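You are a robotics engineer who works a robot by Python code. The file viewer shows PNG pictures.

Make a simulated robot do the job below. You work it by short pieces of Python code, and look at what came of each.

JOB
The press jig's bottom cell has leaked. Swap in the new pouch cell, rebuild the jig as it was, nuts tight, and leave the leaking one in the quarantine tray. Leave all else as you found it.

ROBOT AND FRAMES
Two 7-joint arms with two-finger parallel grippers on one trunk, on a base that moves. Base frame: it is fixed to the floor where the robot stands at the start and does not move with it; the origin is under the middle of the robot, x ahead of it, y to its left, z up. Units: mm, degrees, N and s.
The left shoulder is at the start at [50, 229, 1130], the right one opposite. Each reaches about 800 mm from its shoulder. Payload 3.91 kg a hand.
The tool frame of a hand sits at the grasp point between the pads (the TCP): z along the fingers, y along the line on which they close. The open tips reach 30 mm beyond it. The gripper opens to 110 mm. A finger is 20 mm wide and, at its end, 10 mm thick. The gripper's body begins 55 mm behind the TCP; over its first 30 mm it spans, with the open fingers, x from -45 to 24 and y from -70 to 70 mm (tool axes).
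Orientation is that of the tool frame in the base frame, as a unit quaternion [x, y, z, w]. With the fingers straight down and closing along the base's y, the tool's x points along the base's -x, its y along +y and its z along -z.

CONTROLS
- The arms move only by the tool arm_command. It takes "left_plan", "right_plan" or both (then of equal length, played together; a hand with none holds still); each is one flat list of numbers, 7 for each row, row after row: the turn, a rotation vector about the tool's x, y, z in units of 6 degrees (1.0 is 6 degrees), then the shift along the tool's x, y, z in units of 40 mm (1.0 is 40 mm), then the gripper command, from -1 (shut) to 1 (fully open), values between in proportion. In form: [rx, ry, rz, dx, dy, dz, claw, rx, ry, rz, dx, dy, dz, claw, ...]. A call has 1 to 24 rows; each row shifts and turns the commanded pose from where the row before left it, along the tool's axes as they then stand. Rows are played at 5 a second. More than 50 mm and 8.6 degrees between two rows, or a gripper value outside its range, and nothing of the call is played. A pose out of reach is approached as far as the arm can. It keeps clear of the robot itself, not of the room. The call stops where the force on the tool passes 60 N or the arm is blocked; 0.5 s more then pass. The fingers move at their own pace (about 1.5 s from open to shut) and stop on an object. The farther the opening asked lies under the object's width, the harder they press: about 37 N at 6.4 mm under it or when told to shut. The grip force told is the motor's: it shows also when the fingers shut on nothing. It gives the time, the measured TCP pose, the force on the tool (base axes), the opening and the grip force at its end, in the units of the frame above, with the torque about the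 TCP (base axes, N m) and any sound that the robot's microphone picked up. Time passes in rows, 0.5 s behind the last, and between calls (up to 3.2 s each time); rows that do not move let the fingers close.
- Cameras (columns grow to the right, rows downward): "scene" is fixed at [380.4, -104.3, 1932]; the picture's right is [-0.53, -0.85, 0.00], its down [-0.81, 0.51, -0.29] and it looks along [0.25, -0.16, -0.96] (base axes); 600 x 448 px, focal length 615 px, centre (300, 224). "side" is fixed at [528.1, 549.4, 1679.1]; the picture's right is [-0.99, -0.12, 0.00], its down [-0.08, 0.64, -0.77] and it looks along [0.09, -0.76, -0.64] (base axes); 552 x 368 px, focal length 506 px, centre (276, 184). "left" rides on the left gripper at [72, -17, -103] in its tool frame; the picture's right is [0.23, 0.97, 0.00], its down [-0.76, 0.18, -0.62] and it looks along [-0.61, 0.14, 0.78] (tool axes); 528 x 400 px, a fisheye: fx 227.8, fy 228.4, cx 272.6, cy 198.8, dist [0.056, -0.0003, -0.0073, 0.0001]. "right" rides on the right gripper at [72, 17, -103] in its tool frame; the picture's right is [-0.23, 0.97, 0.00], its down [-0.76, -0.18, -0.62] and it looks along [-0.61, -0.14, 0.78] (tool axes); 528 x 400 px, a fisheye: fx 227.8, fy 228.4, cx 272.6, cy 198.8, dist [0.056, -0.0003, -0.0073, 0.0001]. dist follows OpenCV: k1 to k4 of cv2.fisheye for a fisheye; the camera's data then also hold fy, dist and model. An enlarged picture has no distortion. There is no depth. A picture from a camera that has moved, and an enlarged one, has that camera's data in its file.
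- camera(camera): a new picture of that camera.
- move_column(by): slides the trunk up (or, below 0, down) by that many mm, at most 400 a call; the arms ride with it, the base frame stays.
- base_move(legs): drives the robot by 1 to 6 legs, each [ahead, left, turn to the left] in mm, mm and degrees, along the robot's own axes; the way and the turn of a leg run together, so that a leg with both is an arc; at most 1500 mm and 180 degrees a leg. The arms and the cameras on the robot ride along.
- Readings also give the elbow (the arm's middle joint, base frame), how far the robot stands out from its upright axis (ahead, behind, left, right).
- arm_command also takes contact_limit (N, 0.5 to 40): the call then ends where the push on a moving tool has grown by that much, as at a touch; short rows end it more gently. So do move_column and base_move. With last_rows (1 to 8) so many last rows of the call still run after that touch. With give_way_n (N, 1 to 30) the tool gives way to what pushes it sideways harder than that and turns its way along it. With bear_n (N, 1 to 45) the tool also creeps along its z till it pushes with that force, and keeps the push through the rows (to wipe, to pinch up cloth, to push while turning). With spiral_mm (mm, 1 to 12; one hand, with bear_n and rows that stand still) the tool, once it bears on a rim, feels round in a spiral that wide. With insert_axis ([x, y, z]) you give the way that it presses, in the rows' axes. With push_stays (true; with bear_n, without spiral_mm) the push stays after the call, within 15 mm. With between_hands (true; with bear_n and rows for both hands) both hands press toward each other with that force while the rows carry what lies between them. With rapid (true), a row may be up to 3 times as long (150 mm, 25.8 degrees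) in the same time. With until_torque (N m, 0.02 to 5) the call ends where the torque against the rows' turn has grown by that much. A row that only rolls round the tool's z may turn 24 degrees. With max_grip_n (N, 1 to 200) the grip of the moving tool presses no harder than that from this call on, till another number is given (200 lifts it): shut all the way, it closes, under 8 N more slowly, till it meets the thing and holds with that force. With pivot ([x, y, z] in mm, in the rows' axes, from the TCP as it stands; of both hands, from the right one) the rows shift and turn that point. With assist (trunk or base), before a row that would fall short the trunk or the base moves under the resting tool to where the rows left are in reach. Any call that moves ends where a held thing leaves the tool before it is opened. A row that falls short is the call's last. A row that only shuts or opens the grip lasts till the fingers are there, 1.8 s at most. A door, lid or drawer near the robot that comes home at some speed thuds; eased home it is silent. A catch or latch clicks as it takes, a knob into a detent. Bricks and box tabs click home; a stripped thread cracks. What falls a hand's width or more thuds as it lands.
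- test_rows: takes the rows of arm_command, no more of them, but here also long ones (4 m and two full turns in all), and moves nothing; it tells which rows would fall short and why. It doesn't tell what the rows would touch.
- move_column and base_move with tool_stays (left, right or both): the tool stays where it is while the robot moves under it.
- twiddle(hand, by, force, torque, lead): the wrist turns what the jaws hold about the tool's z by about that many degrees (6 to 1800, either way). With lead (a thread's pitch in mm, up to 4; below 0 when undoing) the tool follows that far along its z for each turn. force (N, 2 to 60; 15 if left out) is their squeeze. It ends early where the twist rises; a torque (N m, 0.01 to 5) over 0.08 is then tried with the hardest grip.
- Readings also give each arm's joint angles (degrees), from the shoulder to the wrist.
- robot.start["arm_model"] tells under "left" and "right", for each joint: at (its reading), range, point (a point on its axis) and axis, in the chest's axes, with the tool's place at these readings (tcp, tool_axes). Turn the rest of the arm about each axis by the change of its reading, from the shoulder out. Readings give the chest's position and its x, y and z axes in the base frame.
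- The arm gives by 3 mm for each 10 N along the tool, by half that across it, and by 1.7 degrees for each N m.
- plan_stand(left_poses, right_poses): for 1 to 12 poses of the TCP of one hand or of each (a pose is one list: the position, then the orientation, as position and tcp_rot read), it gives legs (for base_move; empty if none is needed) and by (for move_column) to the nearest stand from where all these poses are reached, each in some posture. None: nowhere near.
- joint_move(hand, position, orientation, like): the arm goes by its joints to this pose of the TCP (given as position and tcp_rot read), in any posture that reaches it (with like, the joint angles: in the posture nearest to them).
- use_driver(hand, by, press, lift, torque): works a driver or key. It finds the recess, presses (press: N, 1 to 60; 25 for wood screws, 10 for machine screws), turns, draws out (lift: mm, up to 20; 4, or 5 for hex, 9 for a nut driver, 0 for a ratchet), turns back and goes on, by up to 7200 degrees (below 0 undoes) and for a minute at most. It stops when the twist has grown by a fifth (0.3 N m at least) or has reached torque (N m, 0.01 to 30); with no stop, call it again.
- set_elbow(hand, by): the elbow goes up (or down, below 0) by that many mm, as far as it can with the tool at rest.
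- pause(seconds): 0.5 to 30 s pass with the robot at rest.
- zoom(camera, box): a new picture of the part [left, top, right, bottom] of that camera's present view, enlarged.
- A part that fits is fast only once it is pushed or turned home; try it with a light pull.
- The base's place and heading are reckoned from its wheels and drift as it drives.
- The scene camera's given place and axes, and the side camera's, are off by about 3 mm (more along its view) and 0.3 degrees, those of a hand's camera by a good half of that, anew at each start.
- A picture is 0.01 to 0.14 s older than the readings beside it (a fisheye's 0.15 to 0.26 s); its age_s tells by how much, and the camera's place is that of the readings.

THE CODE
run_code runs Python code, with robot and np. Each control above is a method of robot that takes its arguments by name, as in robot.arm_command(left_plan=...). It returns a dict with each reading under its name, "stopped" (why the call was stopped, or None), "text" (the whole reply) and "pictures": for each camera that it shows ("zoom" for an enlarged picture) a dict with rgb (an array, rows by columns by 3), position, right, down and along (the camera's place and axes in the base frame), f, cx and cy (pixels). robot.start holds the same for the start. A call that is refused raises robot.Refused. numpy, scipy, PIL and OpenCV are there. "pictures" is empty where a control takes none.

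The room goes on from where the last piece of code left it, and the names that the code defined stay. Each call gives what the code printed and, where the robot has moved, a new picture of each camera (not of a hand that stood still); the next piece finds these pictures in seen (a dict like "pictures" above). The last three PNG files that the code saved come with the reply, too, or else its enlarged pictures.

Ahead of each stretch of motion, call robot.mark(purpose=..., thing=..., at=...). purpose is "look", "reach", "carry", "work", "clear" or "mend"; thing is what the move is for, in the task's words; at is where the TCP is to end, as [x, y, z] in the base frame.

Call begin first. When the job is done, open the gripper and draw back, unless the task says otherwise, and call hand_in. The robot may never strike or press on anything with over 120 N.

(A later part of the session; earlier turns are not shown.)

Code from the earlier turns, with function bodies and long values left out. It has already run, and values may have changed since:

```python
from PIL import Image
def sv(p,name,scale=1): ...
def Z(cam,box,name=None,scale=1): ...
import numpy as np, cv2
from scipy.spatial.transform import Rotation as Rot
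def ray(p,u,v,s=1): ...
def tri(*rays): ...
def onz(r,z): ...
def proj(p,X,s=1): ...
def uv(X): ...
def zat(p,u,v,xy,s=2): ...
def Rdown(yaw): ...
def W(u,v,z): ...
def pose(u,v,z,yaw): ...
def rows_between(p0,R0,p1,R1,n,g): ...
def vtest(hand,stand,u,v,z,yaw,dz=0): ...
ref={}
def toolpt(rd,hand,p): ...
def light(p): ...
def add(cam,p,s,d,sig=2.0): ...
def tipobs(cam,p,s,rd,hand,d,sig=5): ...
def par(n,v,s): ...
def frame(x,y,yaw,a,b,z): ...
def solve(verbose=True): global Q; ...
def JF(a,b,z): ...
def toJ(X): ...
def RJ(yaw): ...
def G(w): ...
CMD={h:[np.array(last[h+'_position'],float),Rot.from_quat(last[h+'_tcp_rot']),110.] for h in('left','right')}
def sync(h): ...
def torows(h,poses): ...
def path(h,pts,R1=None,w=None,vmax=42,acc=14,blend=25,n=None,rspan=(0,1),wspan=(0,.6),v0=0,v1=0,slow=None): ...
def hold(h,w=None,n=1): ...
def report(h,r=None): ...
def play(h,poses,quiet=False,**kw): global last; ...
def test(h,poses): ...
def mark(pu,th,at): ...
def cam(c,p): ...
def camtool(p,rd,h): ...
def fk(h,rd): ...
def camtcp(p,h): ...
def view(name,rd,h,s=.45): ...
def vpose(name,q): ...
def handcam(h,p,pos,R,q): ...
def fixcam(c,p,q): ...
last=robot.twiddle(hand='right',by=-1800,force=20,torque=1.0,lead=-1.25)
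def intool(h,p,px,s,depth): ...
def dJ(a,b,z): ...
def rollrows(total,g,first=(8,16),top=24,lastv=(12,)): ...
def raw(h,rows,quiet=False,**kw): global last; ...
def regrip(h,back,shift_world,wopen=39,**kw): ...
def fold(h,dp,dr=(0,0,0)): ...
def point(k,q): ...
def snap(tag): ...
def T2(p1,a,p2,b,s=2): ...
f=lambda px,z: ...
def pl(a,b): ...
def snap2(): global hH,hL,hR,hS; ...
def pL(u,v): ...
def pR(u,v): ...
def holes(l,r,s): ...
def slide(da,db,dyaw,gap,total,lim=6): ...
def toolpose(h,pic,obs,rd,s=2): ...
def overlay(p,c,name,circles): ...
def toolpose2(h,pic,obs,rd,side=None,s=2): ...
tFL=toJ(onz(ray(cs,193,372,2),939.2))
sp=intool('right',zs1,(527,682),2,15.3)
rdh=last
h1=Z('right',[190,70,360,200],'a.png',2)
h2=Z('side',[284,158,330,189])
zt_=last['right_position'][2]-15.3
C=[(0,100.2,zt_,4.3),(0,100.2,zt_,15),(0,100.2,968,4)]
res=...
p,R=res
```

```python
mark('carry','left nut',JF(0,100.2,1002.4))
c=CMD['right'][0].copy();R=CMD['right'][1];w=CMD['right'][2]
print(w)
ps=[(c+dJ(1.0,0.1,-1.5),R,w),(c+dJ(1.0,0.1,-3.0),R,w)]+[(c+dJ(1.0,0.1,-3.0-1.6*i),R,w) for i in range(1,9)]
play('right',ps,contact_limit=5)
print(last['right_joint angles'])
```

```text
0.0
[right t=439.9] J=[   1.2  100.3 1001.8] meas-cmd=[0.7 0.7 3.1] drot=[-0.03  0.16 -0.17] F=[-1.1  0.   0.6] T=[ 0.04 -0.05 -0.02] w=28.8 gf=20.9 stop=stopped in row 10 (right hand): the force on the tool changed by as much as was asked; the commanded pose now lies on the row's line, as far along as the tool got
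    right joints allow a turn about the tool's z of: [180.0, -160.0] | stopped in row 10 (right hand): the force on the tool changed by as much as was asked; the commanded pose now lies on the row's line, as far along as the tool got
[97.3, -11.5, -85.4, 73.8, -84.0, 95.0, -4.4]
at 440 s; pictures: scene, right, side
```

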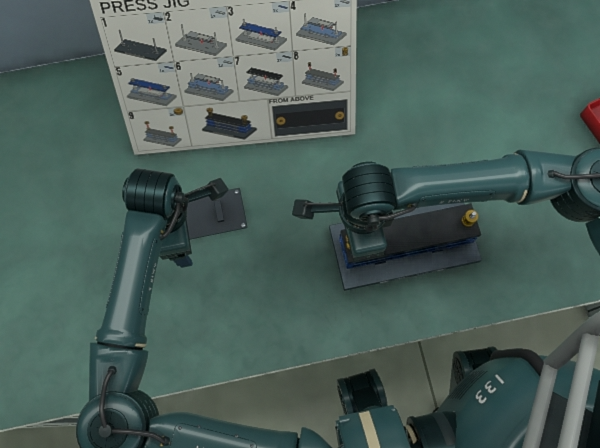

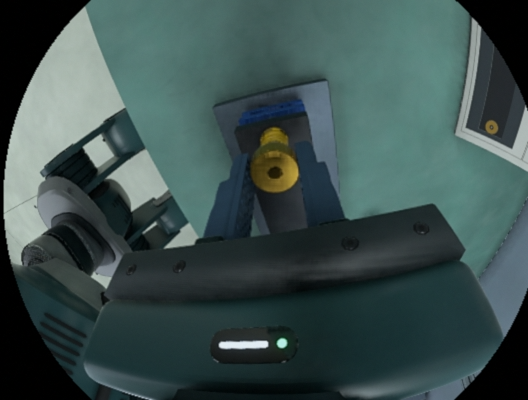

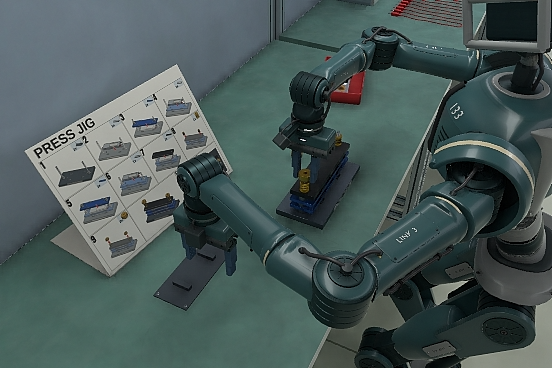

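```python
CMD['right'][0][2]=last['right_position'][2]
p2=Z('side',[282,156,328,187]);overlay(p2,'side','a.png',[(0,100.18,986.5,15),(0,100.18,986.5,4.2)])
p1=Z('right',[205,100,345,210],'b.png',2)
print(intool('right',p1,(526,678),2,15.3))
am=robot.start['arm_model']['right'];print(am if not isinstance(am,dict) else {k:(v if k!='joints' else v[-1]) for k,v in am.items()})
```

```text
[ 0.31  0.17 15.3 ]
{'at': [74.92, 81.53, -46.2, 123.15, -75.17, 115.16, -135.91], 'range': [[-66.0, 170.0], [-23.0, 147.0], [-147.0, 147.0], [2.0, 144.0], [-164.0, 164.0], [-115.0, 115.0], [-172.0, 172.0]], 'point': [[50.0, -164.6, 0.0], [50.0, -229.0, 0.0], [63.2, -321.0, -3.6], [111.5, -533.5, -2.2], [185.8, -488.4, 43.2], [318.4, -359.9, 129.9], [318.4, -360.0, 74.9]], 'axis': [[0.0, -1.0, 0.0], [-0.2602, 0.0, -0.9656], [0.1423, -0.9891, -0.0383], [-0.4733, -0.102, 0.875], [0.6501, 0.6298, 0.4251], [-0.6958, 0.7183, -0.0002], [0.0, -0.0002, -1.0]], 'slides': [False, False, False, False, False, False, False], 'tcp': [318.4, -360.0, -60.1], 'tool_axes': [[-1.0, 0.0, 0.0], [0.0, 1.0, -0.0002], [0.0, -0.0002, -1.0]]}
at 440 s; pictures: a.png, b.png
```

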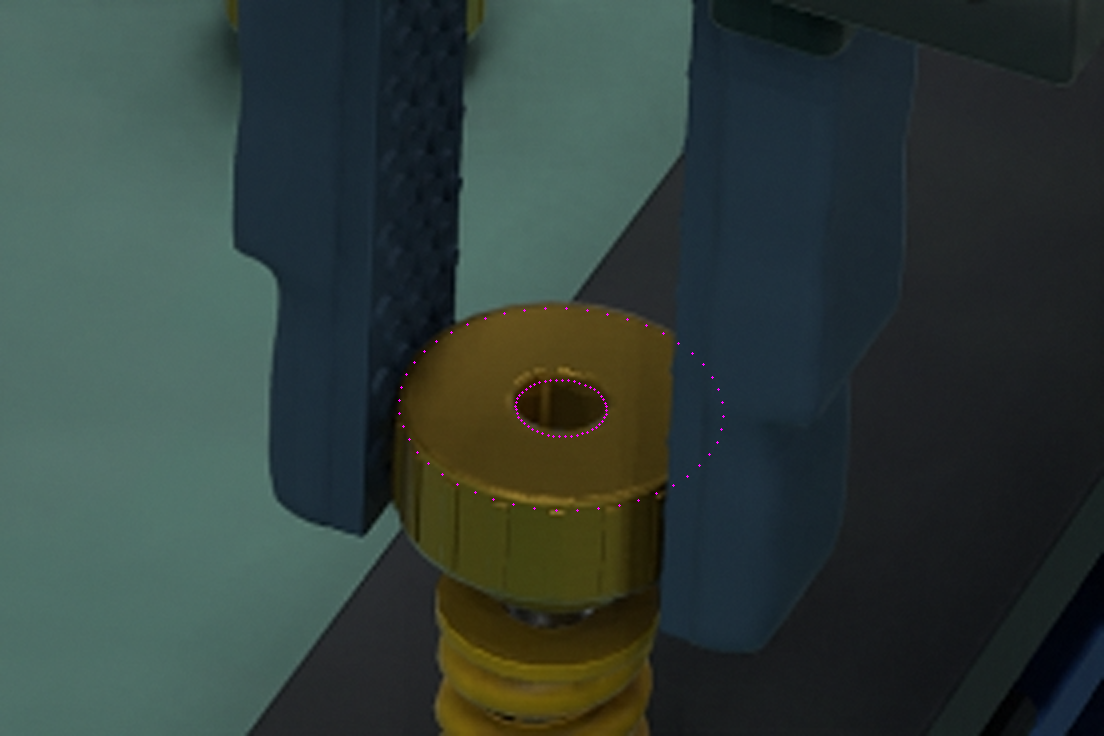

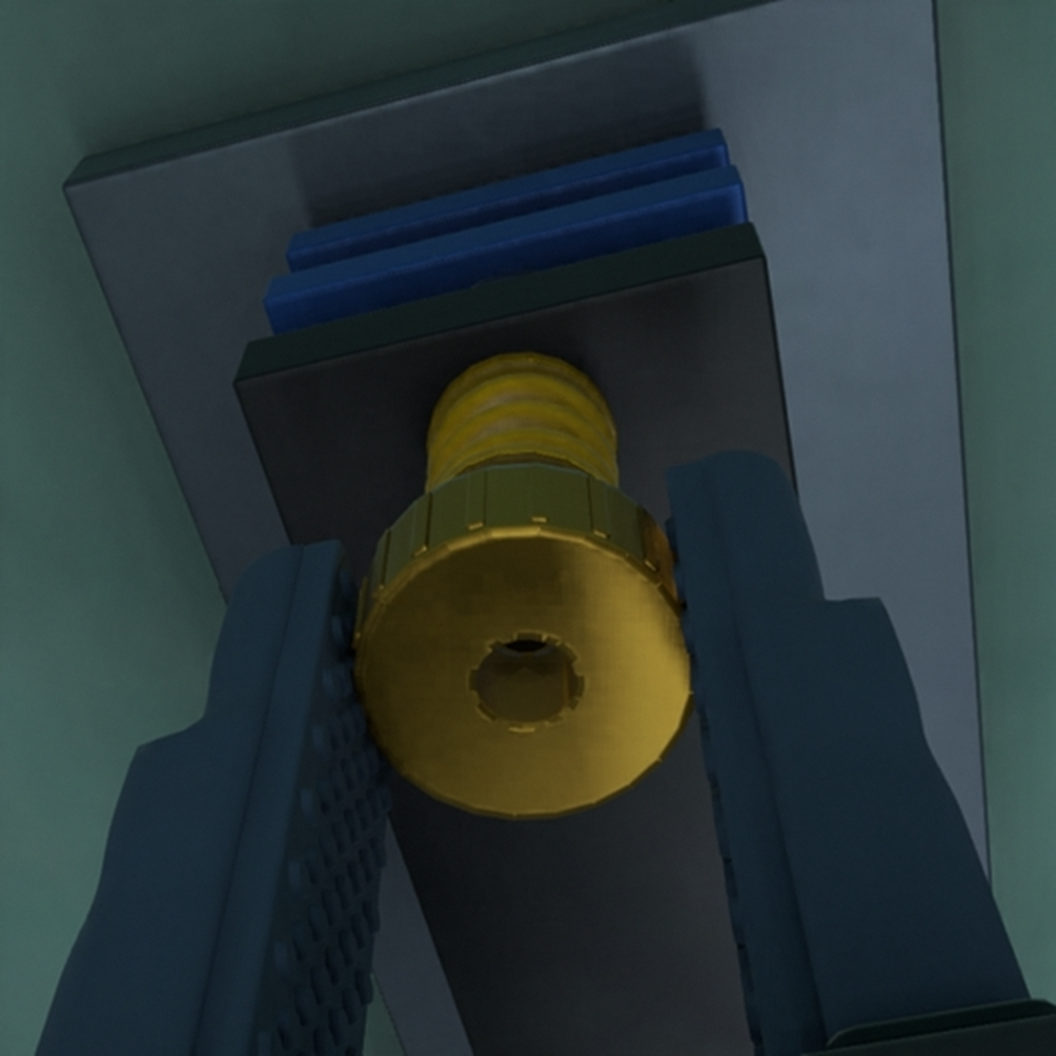

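```python
mark('work','left nut',JF(0,100.2,997.5))
raw('right',rollrows(162,-1),bear_n=4,until_torque=0.35)
turnL=162
```

```text
[right t=442.2] J=[   0.2  101.1 1002.2] meas-cmd=[-0.2  1.5  0.4] drot=[-0.1   0.05 -0.17] F=[ 3.  -0.4  2.5] T=[-0.    0.03  0.03] w=28.8 gf=21.5 stop=None
    right joints allow a turn about the tool's z of: [30.0, -330.0]
    j [102.8, -11.2, -91.7, 74.2, -77.0, 89.5, 156.8]
at 442 s; pictures: scene, right, side
```

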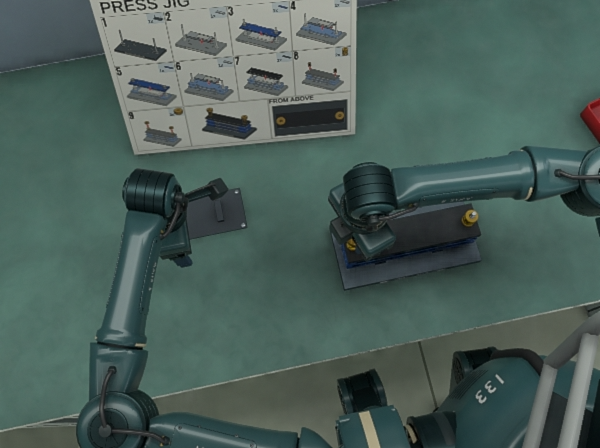

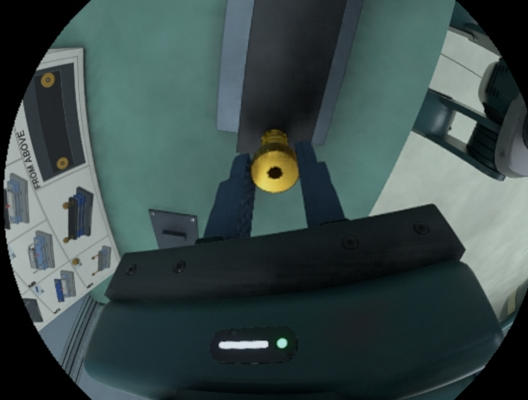

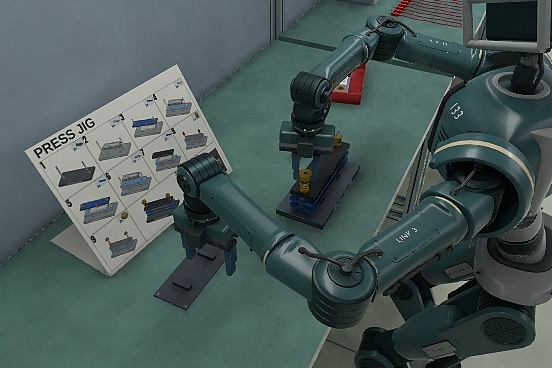

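```python
p2b=Z('side',[282,156,328,187]);overlay(p2b,'side','a.png',[(0,100.18,986.5,15),(0,100.18,986.5,4.2)])
print(last['text'])
```

```text
clock: 442.2
left_position: [728.5, -81.6, 964.8]
left_tcp_rot: [-0.573, 0.819, 0.0, -0.001]
left_force: [-0.1, -0.1, 0.5]
left_ft_torque: [-0.01, 0.02, 0.01]
left_gripper_width: 79.7
left_grip_force: 0.1
left_joint angles: [86.7, 70.7, -80.4, 91.4, -90.8, 96.5, -69.3]
left_elbow: [489.0, 98.6, 1119.1]
right_position: [567.3, -318.4, 1002.2]
right_tcp_rot: [-0.695, 0.719, 0.0, -0.001]
right_force: [2.7, -1.4, 2.5]
right_ft_torque: [0.01, 0.03, 0.03]
right_gripper_width: 28.8
right_grip_force: 21.5
right_joint angles: [102.8, -11.2, -91.7, 74.2, -77.0, 89.5, 156.8]
right_elbow: [422.4, -585.5, 1191.5]
right joints allow a turn about the tool's z of: [30.0, -330.0]
trunk travel left (down, up): [-345.0, 158.0]
robot x, y, heading: [151.9, -324.9, -20.2]
stands out: [513.0, 295.0, 574.0, 295.0]
chest position: [152.0, -323.5, 1126.5]
chest axes: [[0.9381, -0.3463, -0.0001], [0.3463, 0.9381, 0.0001], [0.0001, -0.0001, 1.0]]
at 442 s; pictures: a.png
```

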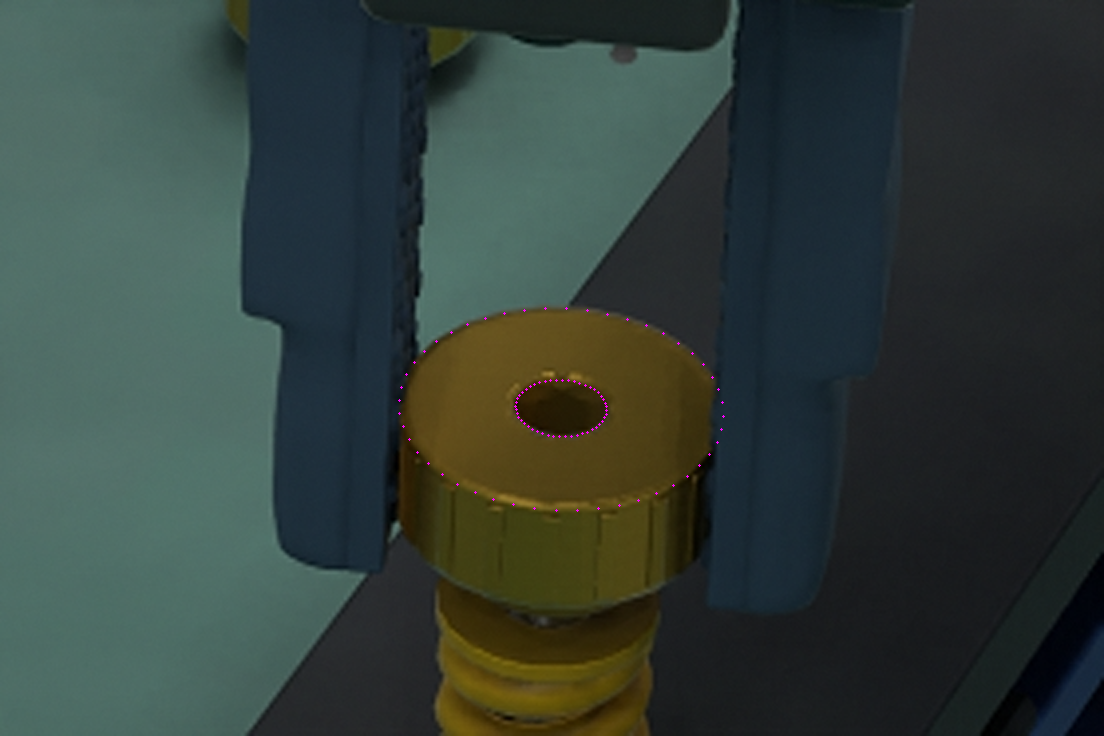

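```python
CMD['right'][0][2]=last['right_position'][2]-0.8
back=-318
for k in range(3):
    regrip('right',back,dJ(0,0,-1.1 if k else -0.5))
    r=raw('right',rollrows(322,-1),until_torque=0.35);turnL+=322;back=-322
    if r['stopped']: break
print(turnL)
```

```text
[right t=447.4] J=[ -0.5  99.9 999.4] meas-cmd=[-0.9  0.3 -1.5] drot=[-0.17 -0.16  0.19] F=[-0.4 -0.7  0.5] T=[ 0.01 -0.02 -0.01] w=29.0 gf=20.4 stop=None
    right joints allow a turn about the tool's z of: [330.0, -10.0]
    j [95.3, -11.6, -83.6, 74.1, -86.6, 96.5, -160.5]
[right t=450.8] J=[   0.5  100.4 1000.4] meas-cmd=[ 0.   0.8 -0.5] drot=[ 0.05 -0.16 -0.06] F=[ 1.3 -3.4  0. ] T=[0.02 0.02 0.03] w=28.9 gf=20.6 stop=None
    right joints allow a turn about the tool's z of: [10.0, -330.0]
    j [102.7, -11.3, -92.2, 74.2, -76.8, 88.9, 160.8]
[right t=455.6] J=[   0.5  100.4 1000.2] meas-cmd=[0.  0.8 0.4] drot=[ 0.07 -0.25  0.08] F=[0.  0.  0.1] T=[-0.01  0.01 -0.03] w=29.5 gf=20.3 stop=None
    right joints allow a turn about the tool's z of: [330.0, -10.0]
    j [95.2, -11.5, -83.8, 74.3, -86.6, 96.3, -160.3]
[right t=459.0] J=[  0.1 100.1 997.2] meas-cmd=[-0.4  0.5 -2.6] drot=[-0.16 -0.05  0.02] F=[ 3.  -1.  -0.2] T=[-0.02  0.02  0.  ] w=29.4 gf=20.3 stop=None
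    right joints allow a turn about the tool's z of: [10.0, -330.0]
    j [102.1, -11.4, -91.8, 74.1, -77.6, 89.5, 160.8]
[right t=463.8] J=[  0.1 100.  997. ] meas-cmd=[-0.3  0.4 -1.7] drot=[-0.01 -0.16  0.34] F=[-1.1  1.3  0.3] T=[0.05 0.01 0.02] w=28.8 gf=20.6 stop=None
    right joints allow a turn about the tool's z of: [330.0, -10.0]
    j [95.1, -11.5, -83.9, 74.3, -86.7, 96.2, -160.6]
[right t=467.2] J=[  0.4  99.5 996.2] meas-cmd=[-0.  -0.1 -2.5] drot=[-0.05 -0.1   0.02] F=[-2.7 -2.9  1. ] T=[ 0.01 -0.03  0.01] w=28.7 gf=19.4 stop=None
    right joints allow a turn about the tool's z of: [10.0, -330.0]
    j [102.4, -11.3, -91.9, 74.1, -77.3, 89.3, 160.7]
1128
at 467 s; pictures: scene, right, side
```

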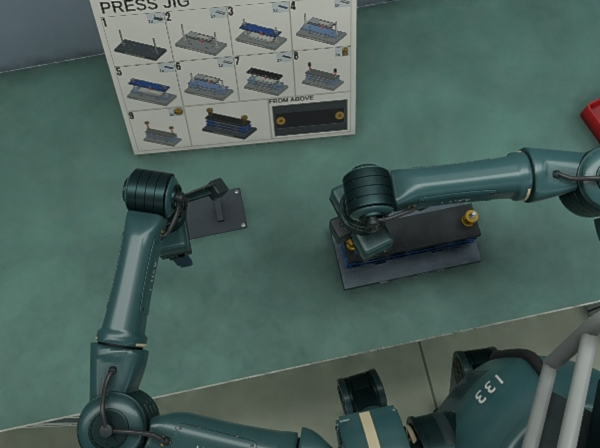

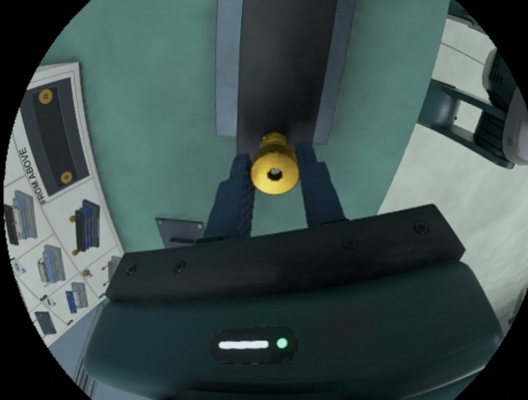

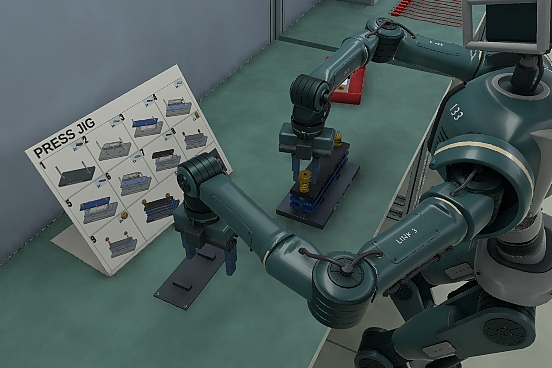

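```python
p2c=Z('side',[282,156,328,187]);overlay(p2c,'side','a.png',[(0,100.18,983.2,15),(0,100.18,983.2,4.2)])
p3=Z('side',[262,150,354,211]);
Image.fromarray(np.vstack([cv2.resize(ref['sideL']['rgb'],None,fx=2,fy=2,interpolation=cv2.INTER_CUBIC),cv2.resize(p3['rgb'],None,fx=2,fy=2,interpolation=cv2.INTER_CUBIC)])).save('b.png')
```

```text
at 467 s; pictures: a.png, b.png
```

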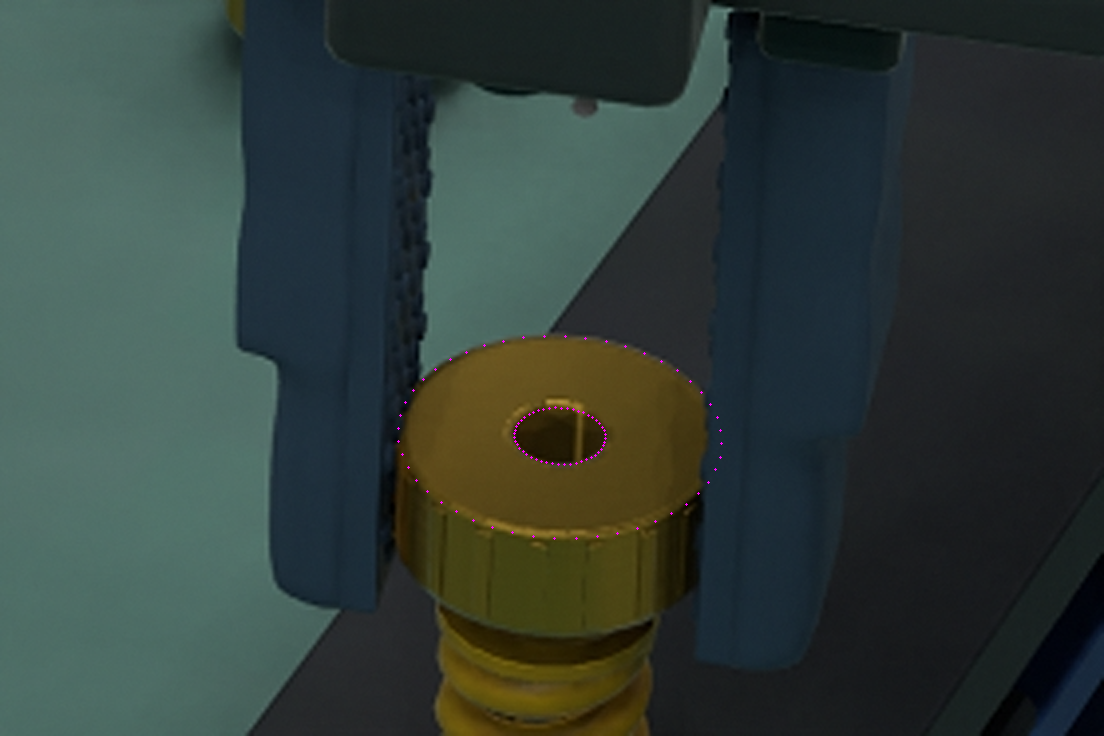

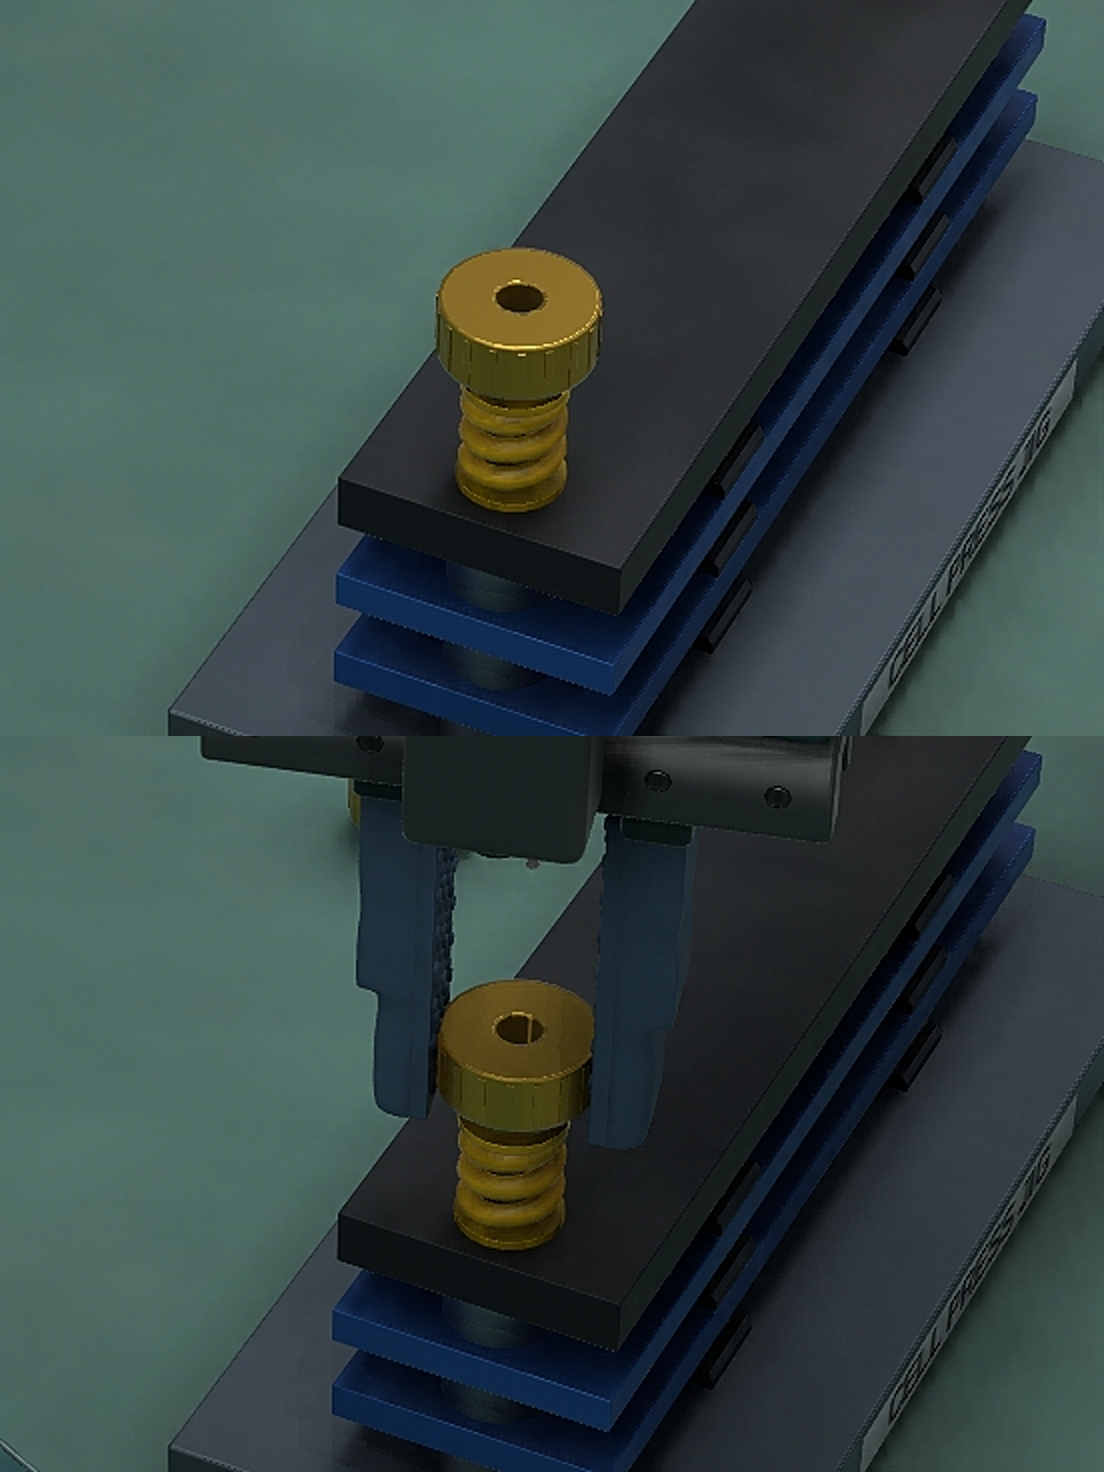

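```python
regrip('right',-322,dJ(0,0,-0.3),max_grip_n=200)
def rolls(steps,g=-1):
    rows=[]
    for s in steps: rows+=[0,0,s/6,0,0,0,g]
    return rows
j0=last['right_joint angles'][6];R_before=Rot.from_quat(last['right_tcp_rot'])
st=[8,16]+[24]*7+[18,14]+[8]*12+[4];print(sum(st),len(st))
r=raw('right',rolls(st),until_torque=0.6)
print('rolled',last['right_joint angles'][6]-j0)
```

```text
[right t=471.6] J=[ -0.2 100.9 997.7] meas-cmd=[-0.7  1.3 -0.7] drot=[-0.17 -0.16  0.19] F=[ 0.7 -0.5  0.1] T=[-0.01 -0.06  0.02] w=28.8 gf=37.1 stop=None
    right joints allow a turn about the tool's z of: [330.0, -10.0]
    j [95.3, -11.6, -83.6, 74.1, -86.6, 96.6, -160.5]
324 24
[right t=477.3] J=[  1.2  99.6 996.3] meas-cmd=[ 0.7  0.  -2.1] drot=[-0.06 -0.1   0.32] F=[-0.5 -1.2 -0.2] T=[ 0.05 -0.03  0.06] w=28.7 gf=36.9 stop=None
    right joints allow a turn about the tool's z of: [10.0, -330.0]
    j [102.1, -11.2, -92.0, 74.4, -77.5, 89.1, 162.4]
rolled 322.9
at 477 s; pictures: scene, side
```

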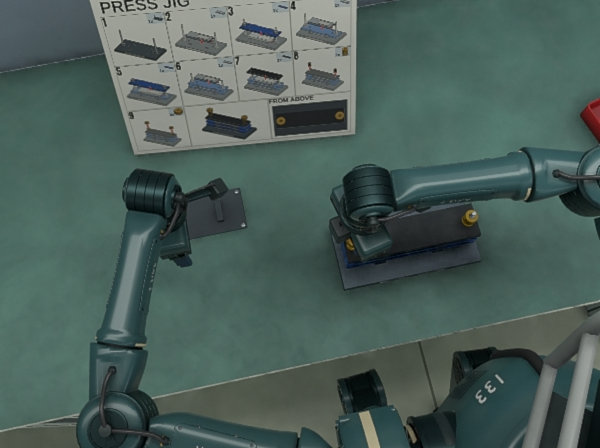

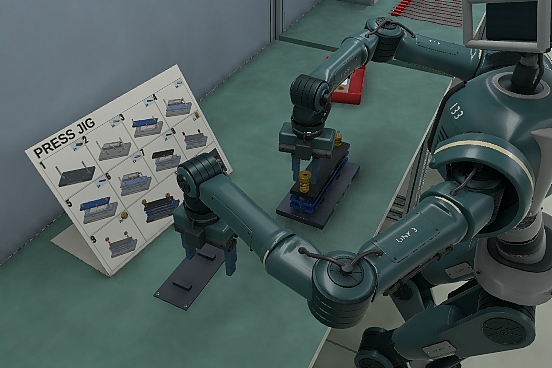

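```python
turnL+=324
p2d=Z('side',[282,156,328,187]);overlay(p2d,'side','a.png',[(0,100.18,982.2,15),(0,100.18,982.2,4.2)])
p3=Z('side',[262,150,354,211]);
Image.fromarray(np.vstack([cv2.resize(ref['sideL']['rgb'],None,fx=2,fy=2,interpolation=cv2.INTER_CUBIC),cv2.resize(p3['rgb'],None,fx=2,fy=2,interpolation=cv2.INTER_CUBIC)])).save('b.png')
```

```text
at 477 s; pictures: a.png, b.png
```

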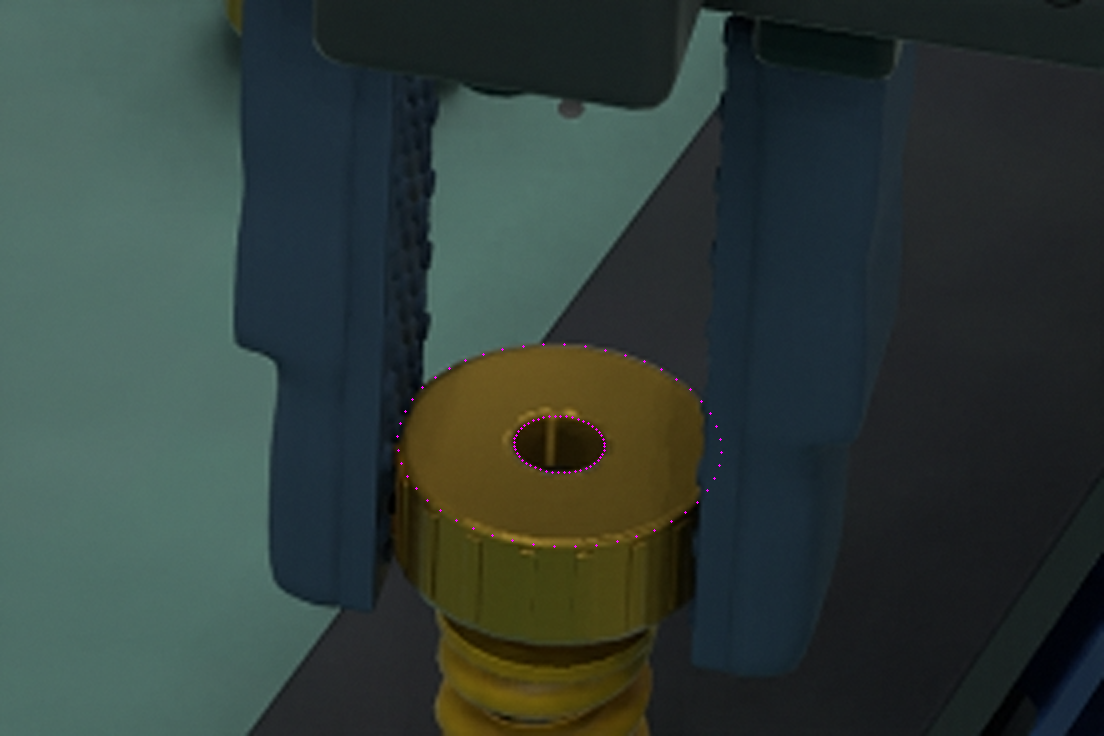

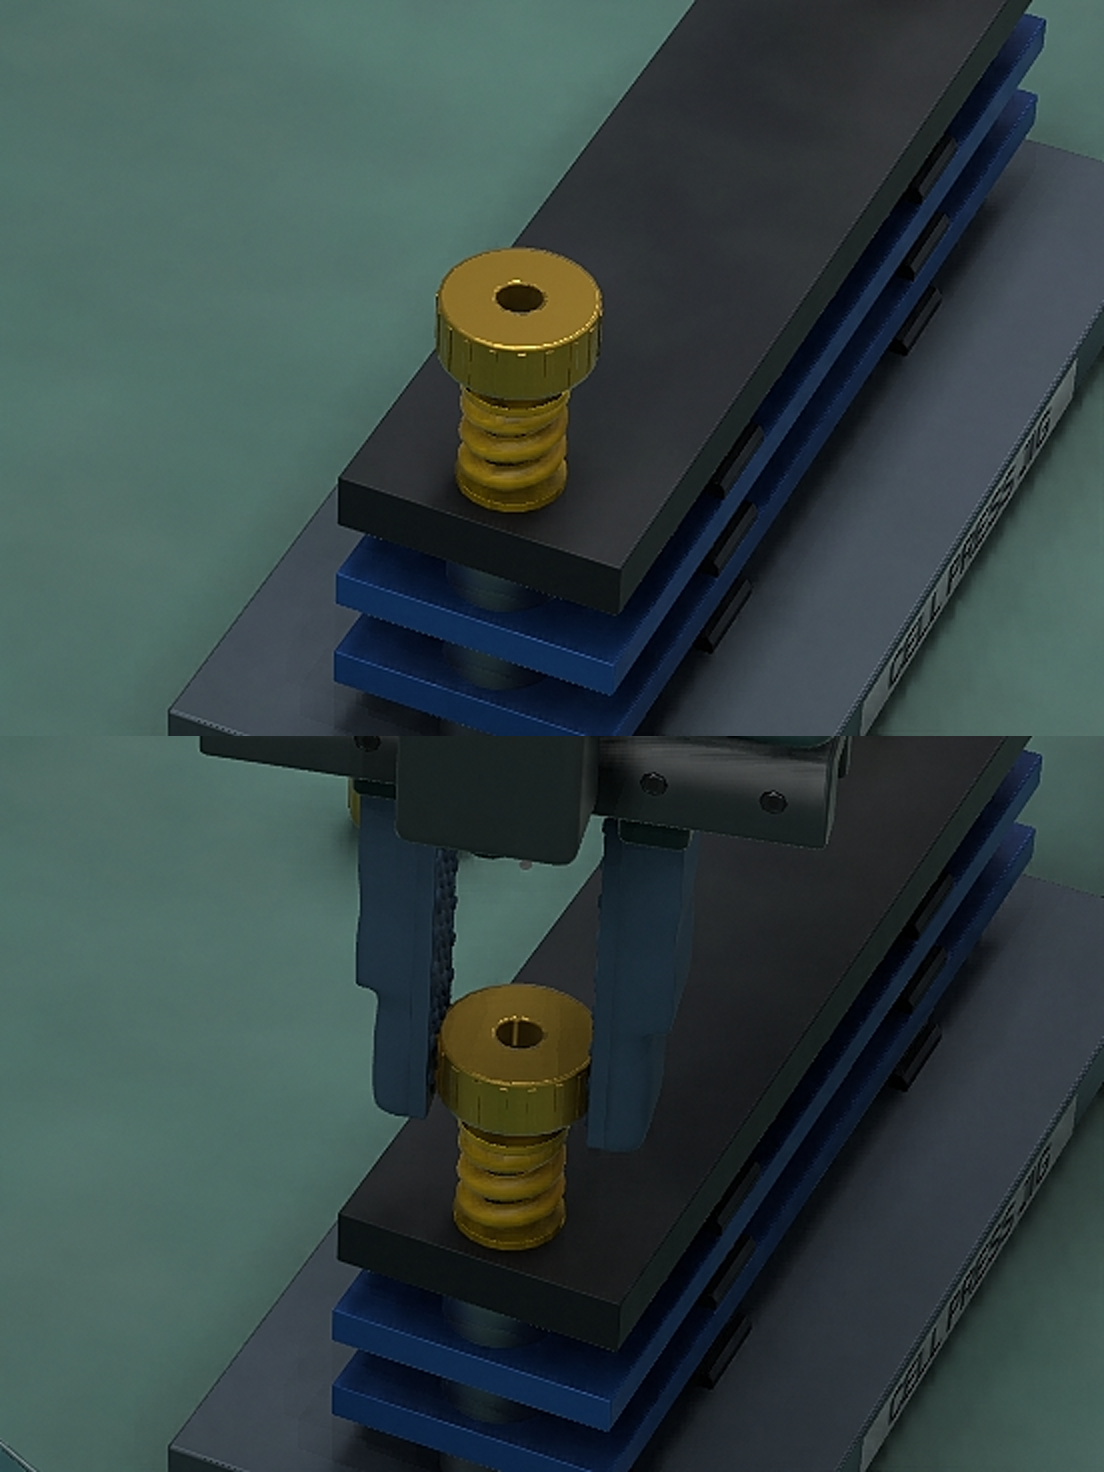

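```python
regrip('right',-210,dJ(0,0,-0.3))
j0=last['right_joint angles'][6];R_before=Rot.from_quat(last['right_tcp_rot']);Cb=[CMD['right'][0].copy(),CMD['right'][1],0]
st=[4]+[6]*23
r=raw('right',rolls(st),until_torque=0.6)
print('rolled',last['right_joint angles'][6]-j0)
```

```text
[right t=481.8] J=[ -0.3  99.9 997.7] meas-cmd=[-0.7  0.3 -0.4] drot=[-0.36 -0.03  0.05] F=[ 0.6 -0.5  1.9] T=[-0.11  0.09  0.06] w=28.7 gf=36.8 stop=None
    right joints allow a turn about the tool's z of: [220.0, -120.0]
    j [96.6, -11.6, -85.5, 73.9, -84.7, 95.2, -46.6]
[right t=487.0] J=[  0.4 100.9 997.8] meas-cmd=[-0.   1.2 -0.3] drot=[-0.11 -0.01  1.06] F=[0.5 0.3 0. ] T=[-0.02 -0.05  0.43] w=28.3 gf=37.5 stop=None
    right joints allow a turn about the tool's z of: [80.0, -260.0]
    j [98.5, -11.3, -88.5, 74.4, -82.1, 92.1, 94.4]
rolled 141.0
at 487 s; pictures: scene, right, side
```

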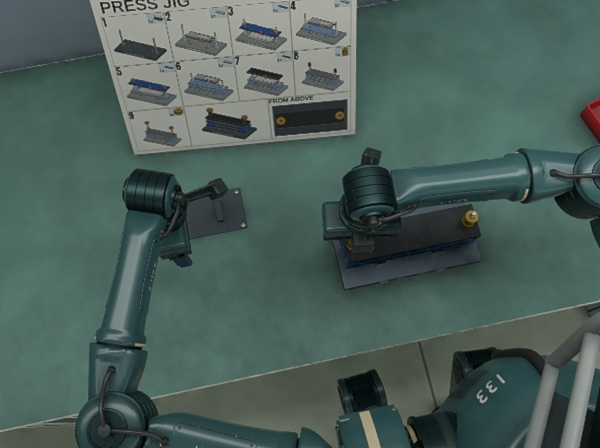

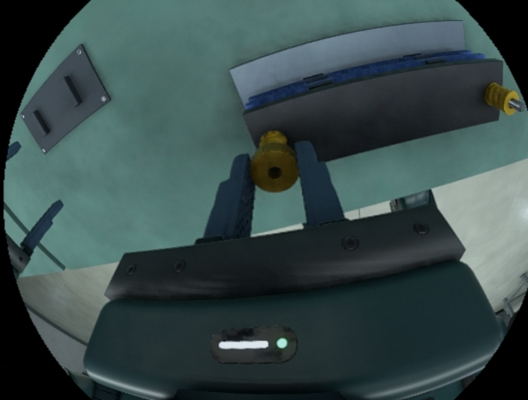

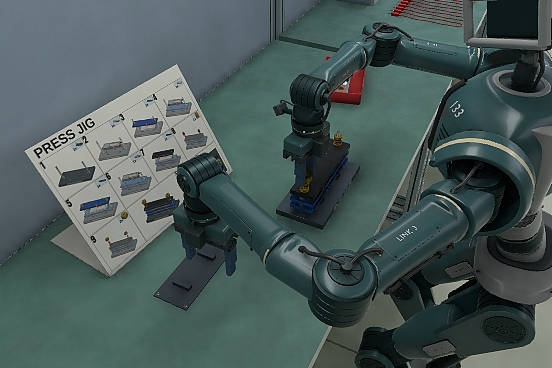

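```python
turnL+=142
p2e=Z('side',[282,156,328,187]);overlay(p2e,'side','a.png',[(0,100.18,982.2,15),(0,100.18,982.2,4.2)])
p1=Z('right',[205,100,345,210],'b.png',2)
p3=Z('side',[262,150,354,211],'c.png',2);
print(last['text'])
```

```text
clock: 487.0
left_position: [728.5, -81.5, 964.8]
left_tcp_rot: [-0.573, 0.819, 0.0, -0.001]
left_force: [0.5, 0.6, -0.3]
left_ft_torque: [-0.03, 0.01, 0.04]
left_gripper_width: 79.7
left_grip_force: 0.1
left_joint angles: [86.3, 70.7, -80.6, 91.5, -91.0, 95.9, -69.3]
left_elbow: [490.8, 103.5, 1122.6]
right_position: [567.4, -318.7, 997.8]
right_tcp_rot: [0.969, -0.248, 0.0, 0.001]
right_force: [0.6, 0.1, 0.0]
right_ft_torque: [-0.04, -0.04, 0.43]
right_gripper_width: 28.3
right_grip_force: 37.5
right_joint angles: [98.5, -11.3, -88.5, 74.4, -82.1, 92.1, 94.4]
right_elbow: [425.3, -582.3, 1175.5]
right joints allow a turn about the tool's z of: [80.0, -260.0]
trunk travel left (down, up): [-345.0, 158.0]
robot x, y, heading: [151.9, -324.9, -20.2]
stands out: [513.0, 295.0, 574.0, 295.0]
chest position: [151.4, -323.4, 1129.0]
chest axes: [[0.9381, -0.3463, -0.0001], [0.3463, 0.9381, 0.0], [0.0001, 0.0, 1.0]]
at 487 s; pictures: a.png, b.png, c.png
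```

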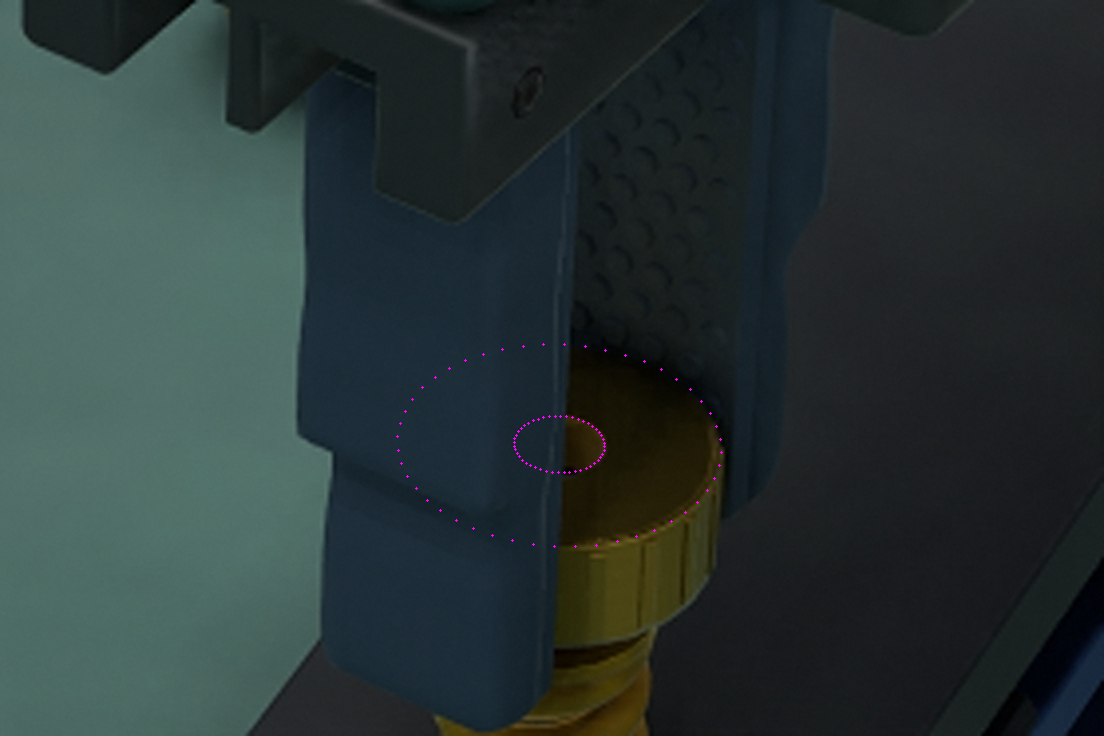

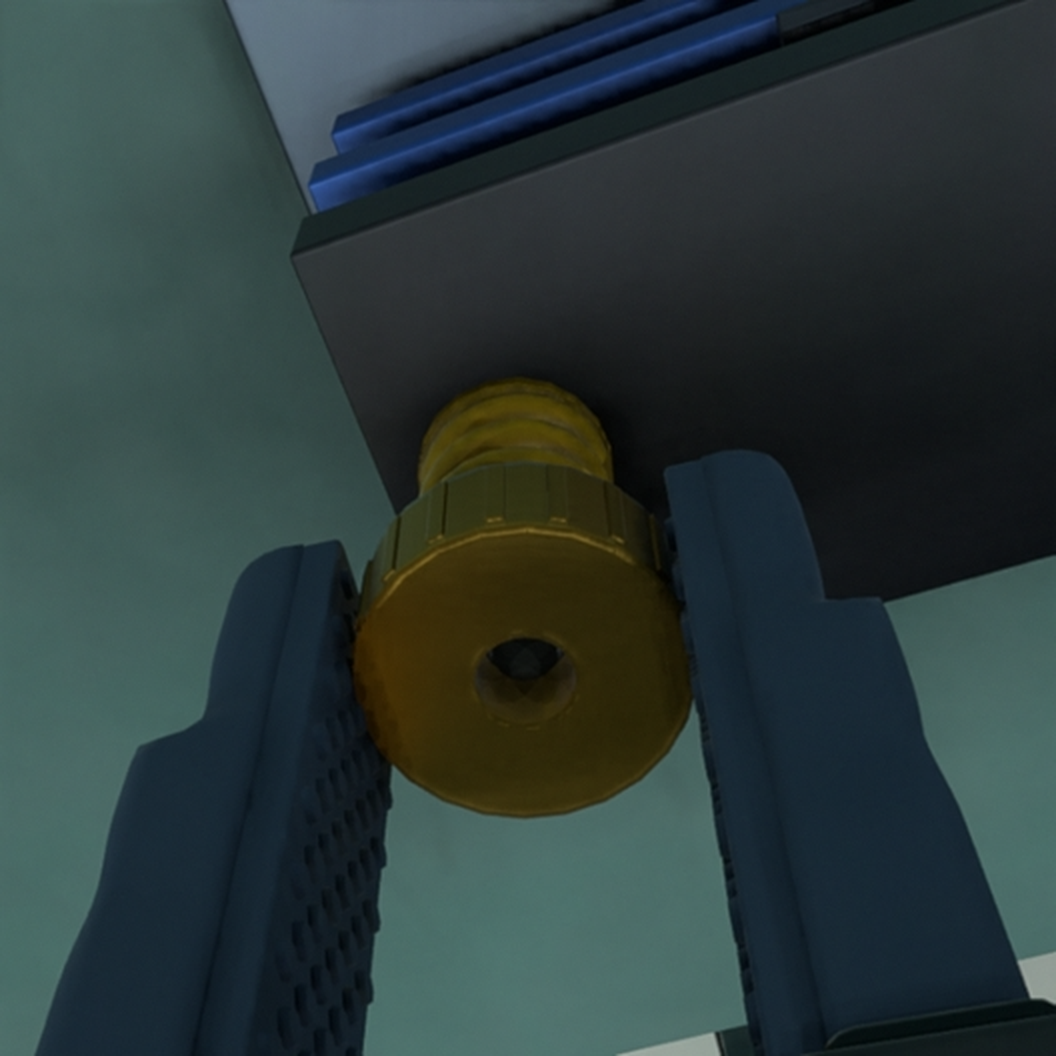

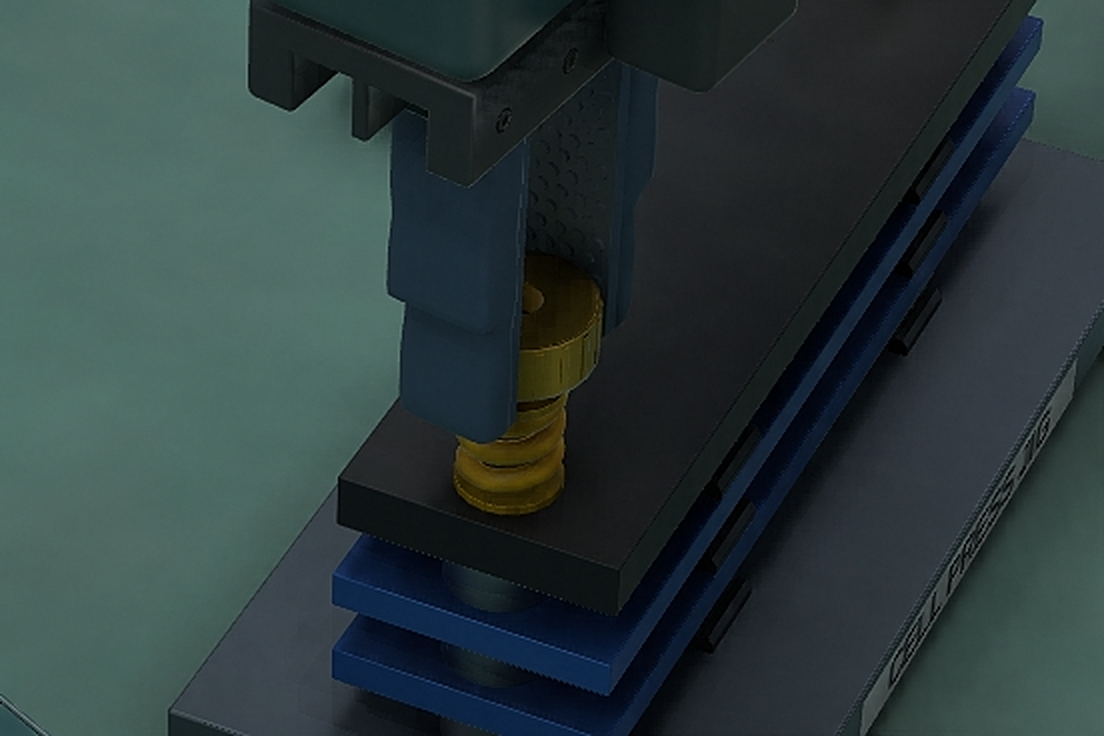

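```python
def edge(p,x0,x1,y0,y1):
    im=p['rgb'].astype(float);g=im[...,0]+im[...,1]-2*im[...,2]*0
    pr=g[y0:y1,x0:x1].mean(1);d=np.diff(pr);i=np.argmin(d);
    a,b,c=d[i-1],d[i],d[i+1];return y0+i+.5+.5*(a-c)/(a-2*b+c)
for nm,pp in (('c',p2c),('d',p2d),('e',p2e)):
    print(nm,[round(edge(pp,x,x+5,305,330),2) for x in (284,290,296,302,308)],[round(edge(pp,x,x+4,280,315),2) for x in (334,340)])
ims=[cv2.resize(pp['rgb'][240:368,200:380],None,fx=4,fy=4,interpolation=cv2.INTER_CUBIC) for pp in (p2c,p2d,p2e)]
Image.fromarray(np.clip(np.vstack(ims).astype(float)*1.8,0,255).astype(np.uint8)).save('a.png')
```

```text
c [np.float64(317.88), np.float64(318.06), np.float64(316.29), np.float64(316.18), np.float64(314.15)] [np.float64(294.45), np.float64(286.78)]
d [np.float64(322.18), np.float64(321.85), np.float64(320.94), np.float64(320.02), np.float64(319.22)] [np.float64(304.33), np.float64(285.62)]
e [np.float64(323.79), np.float64(323.17), np.float64(321.99), np.float64(321.34), np.float64(319.92)] [np.float64(308.7), np.float64(304.4)]
at 487 s; pictures: a.png
```

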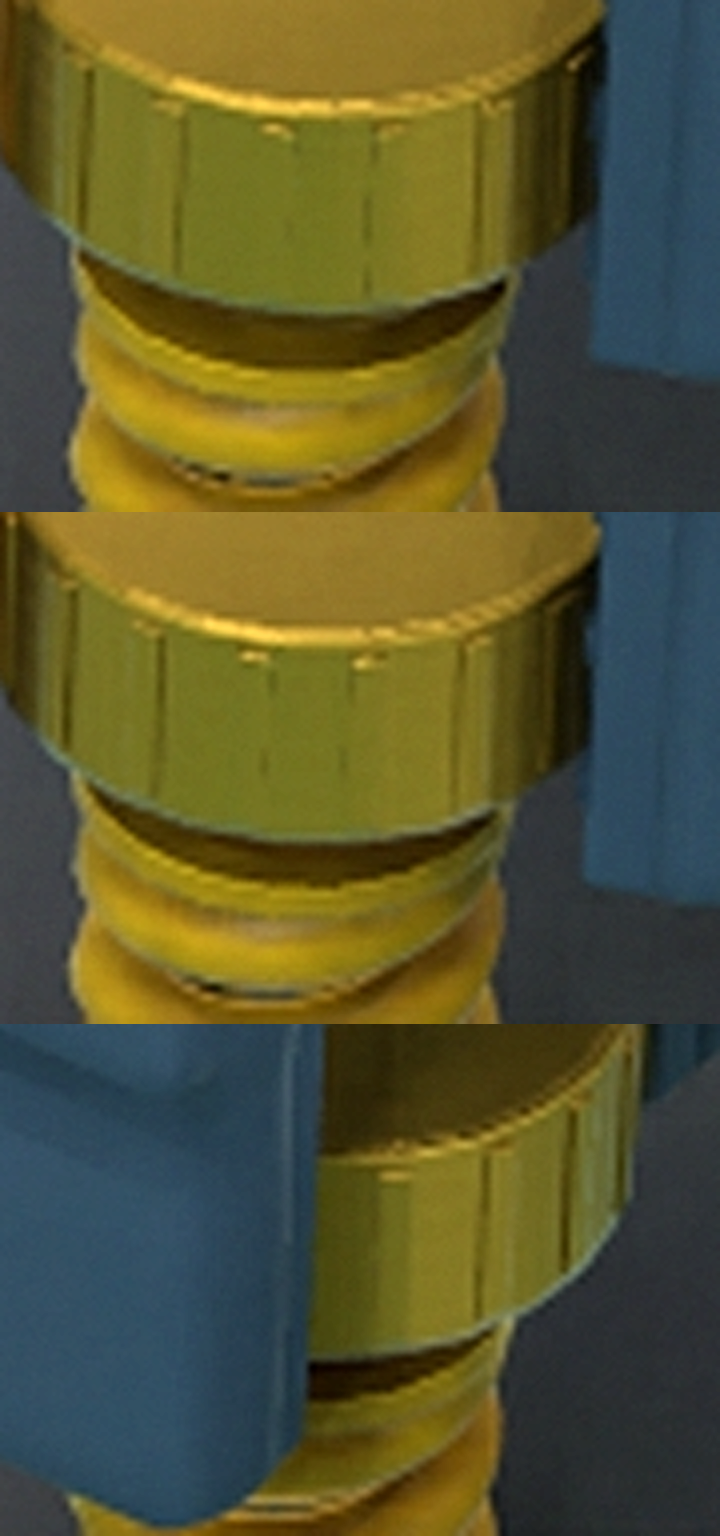

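```python
hA=p1;sA=p2e
r=raw('right',rolls([3,3,3,1,0,0]),until_torque=0.3)
```

```text
[right t=488.2] J=[  0.3 100.8 997.8] meas-cmd=[-0.1  1.2 -0.3] drot=[-0.11  0.    0.88] F=[0.2 0.5 1.2] T=[-0.04  0.03  0.29] w=28.3 gf=36.5 stop=None
    right joints allow a turn about the tool's z of: [70.0, -270.0]
    j [98.8, -11.2, -88.9, 74.4, -81.6, 91.8, 104.5]
at 488 s; pictures: scene, right, side
```

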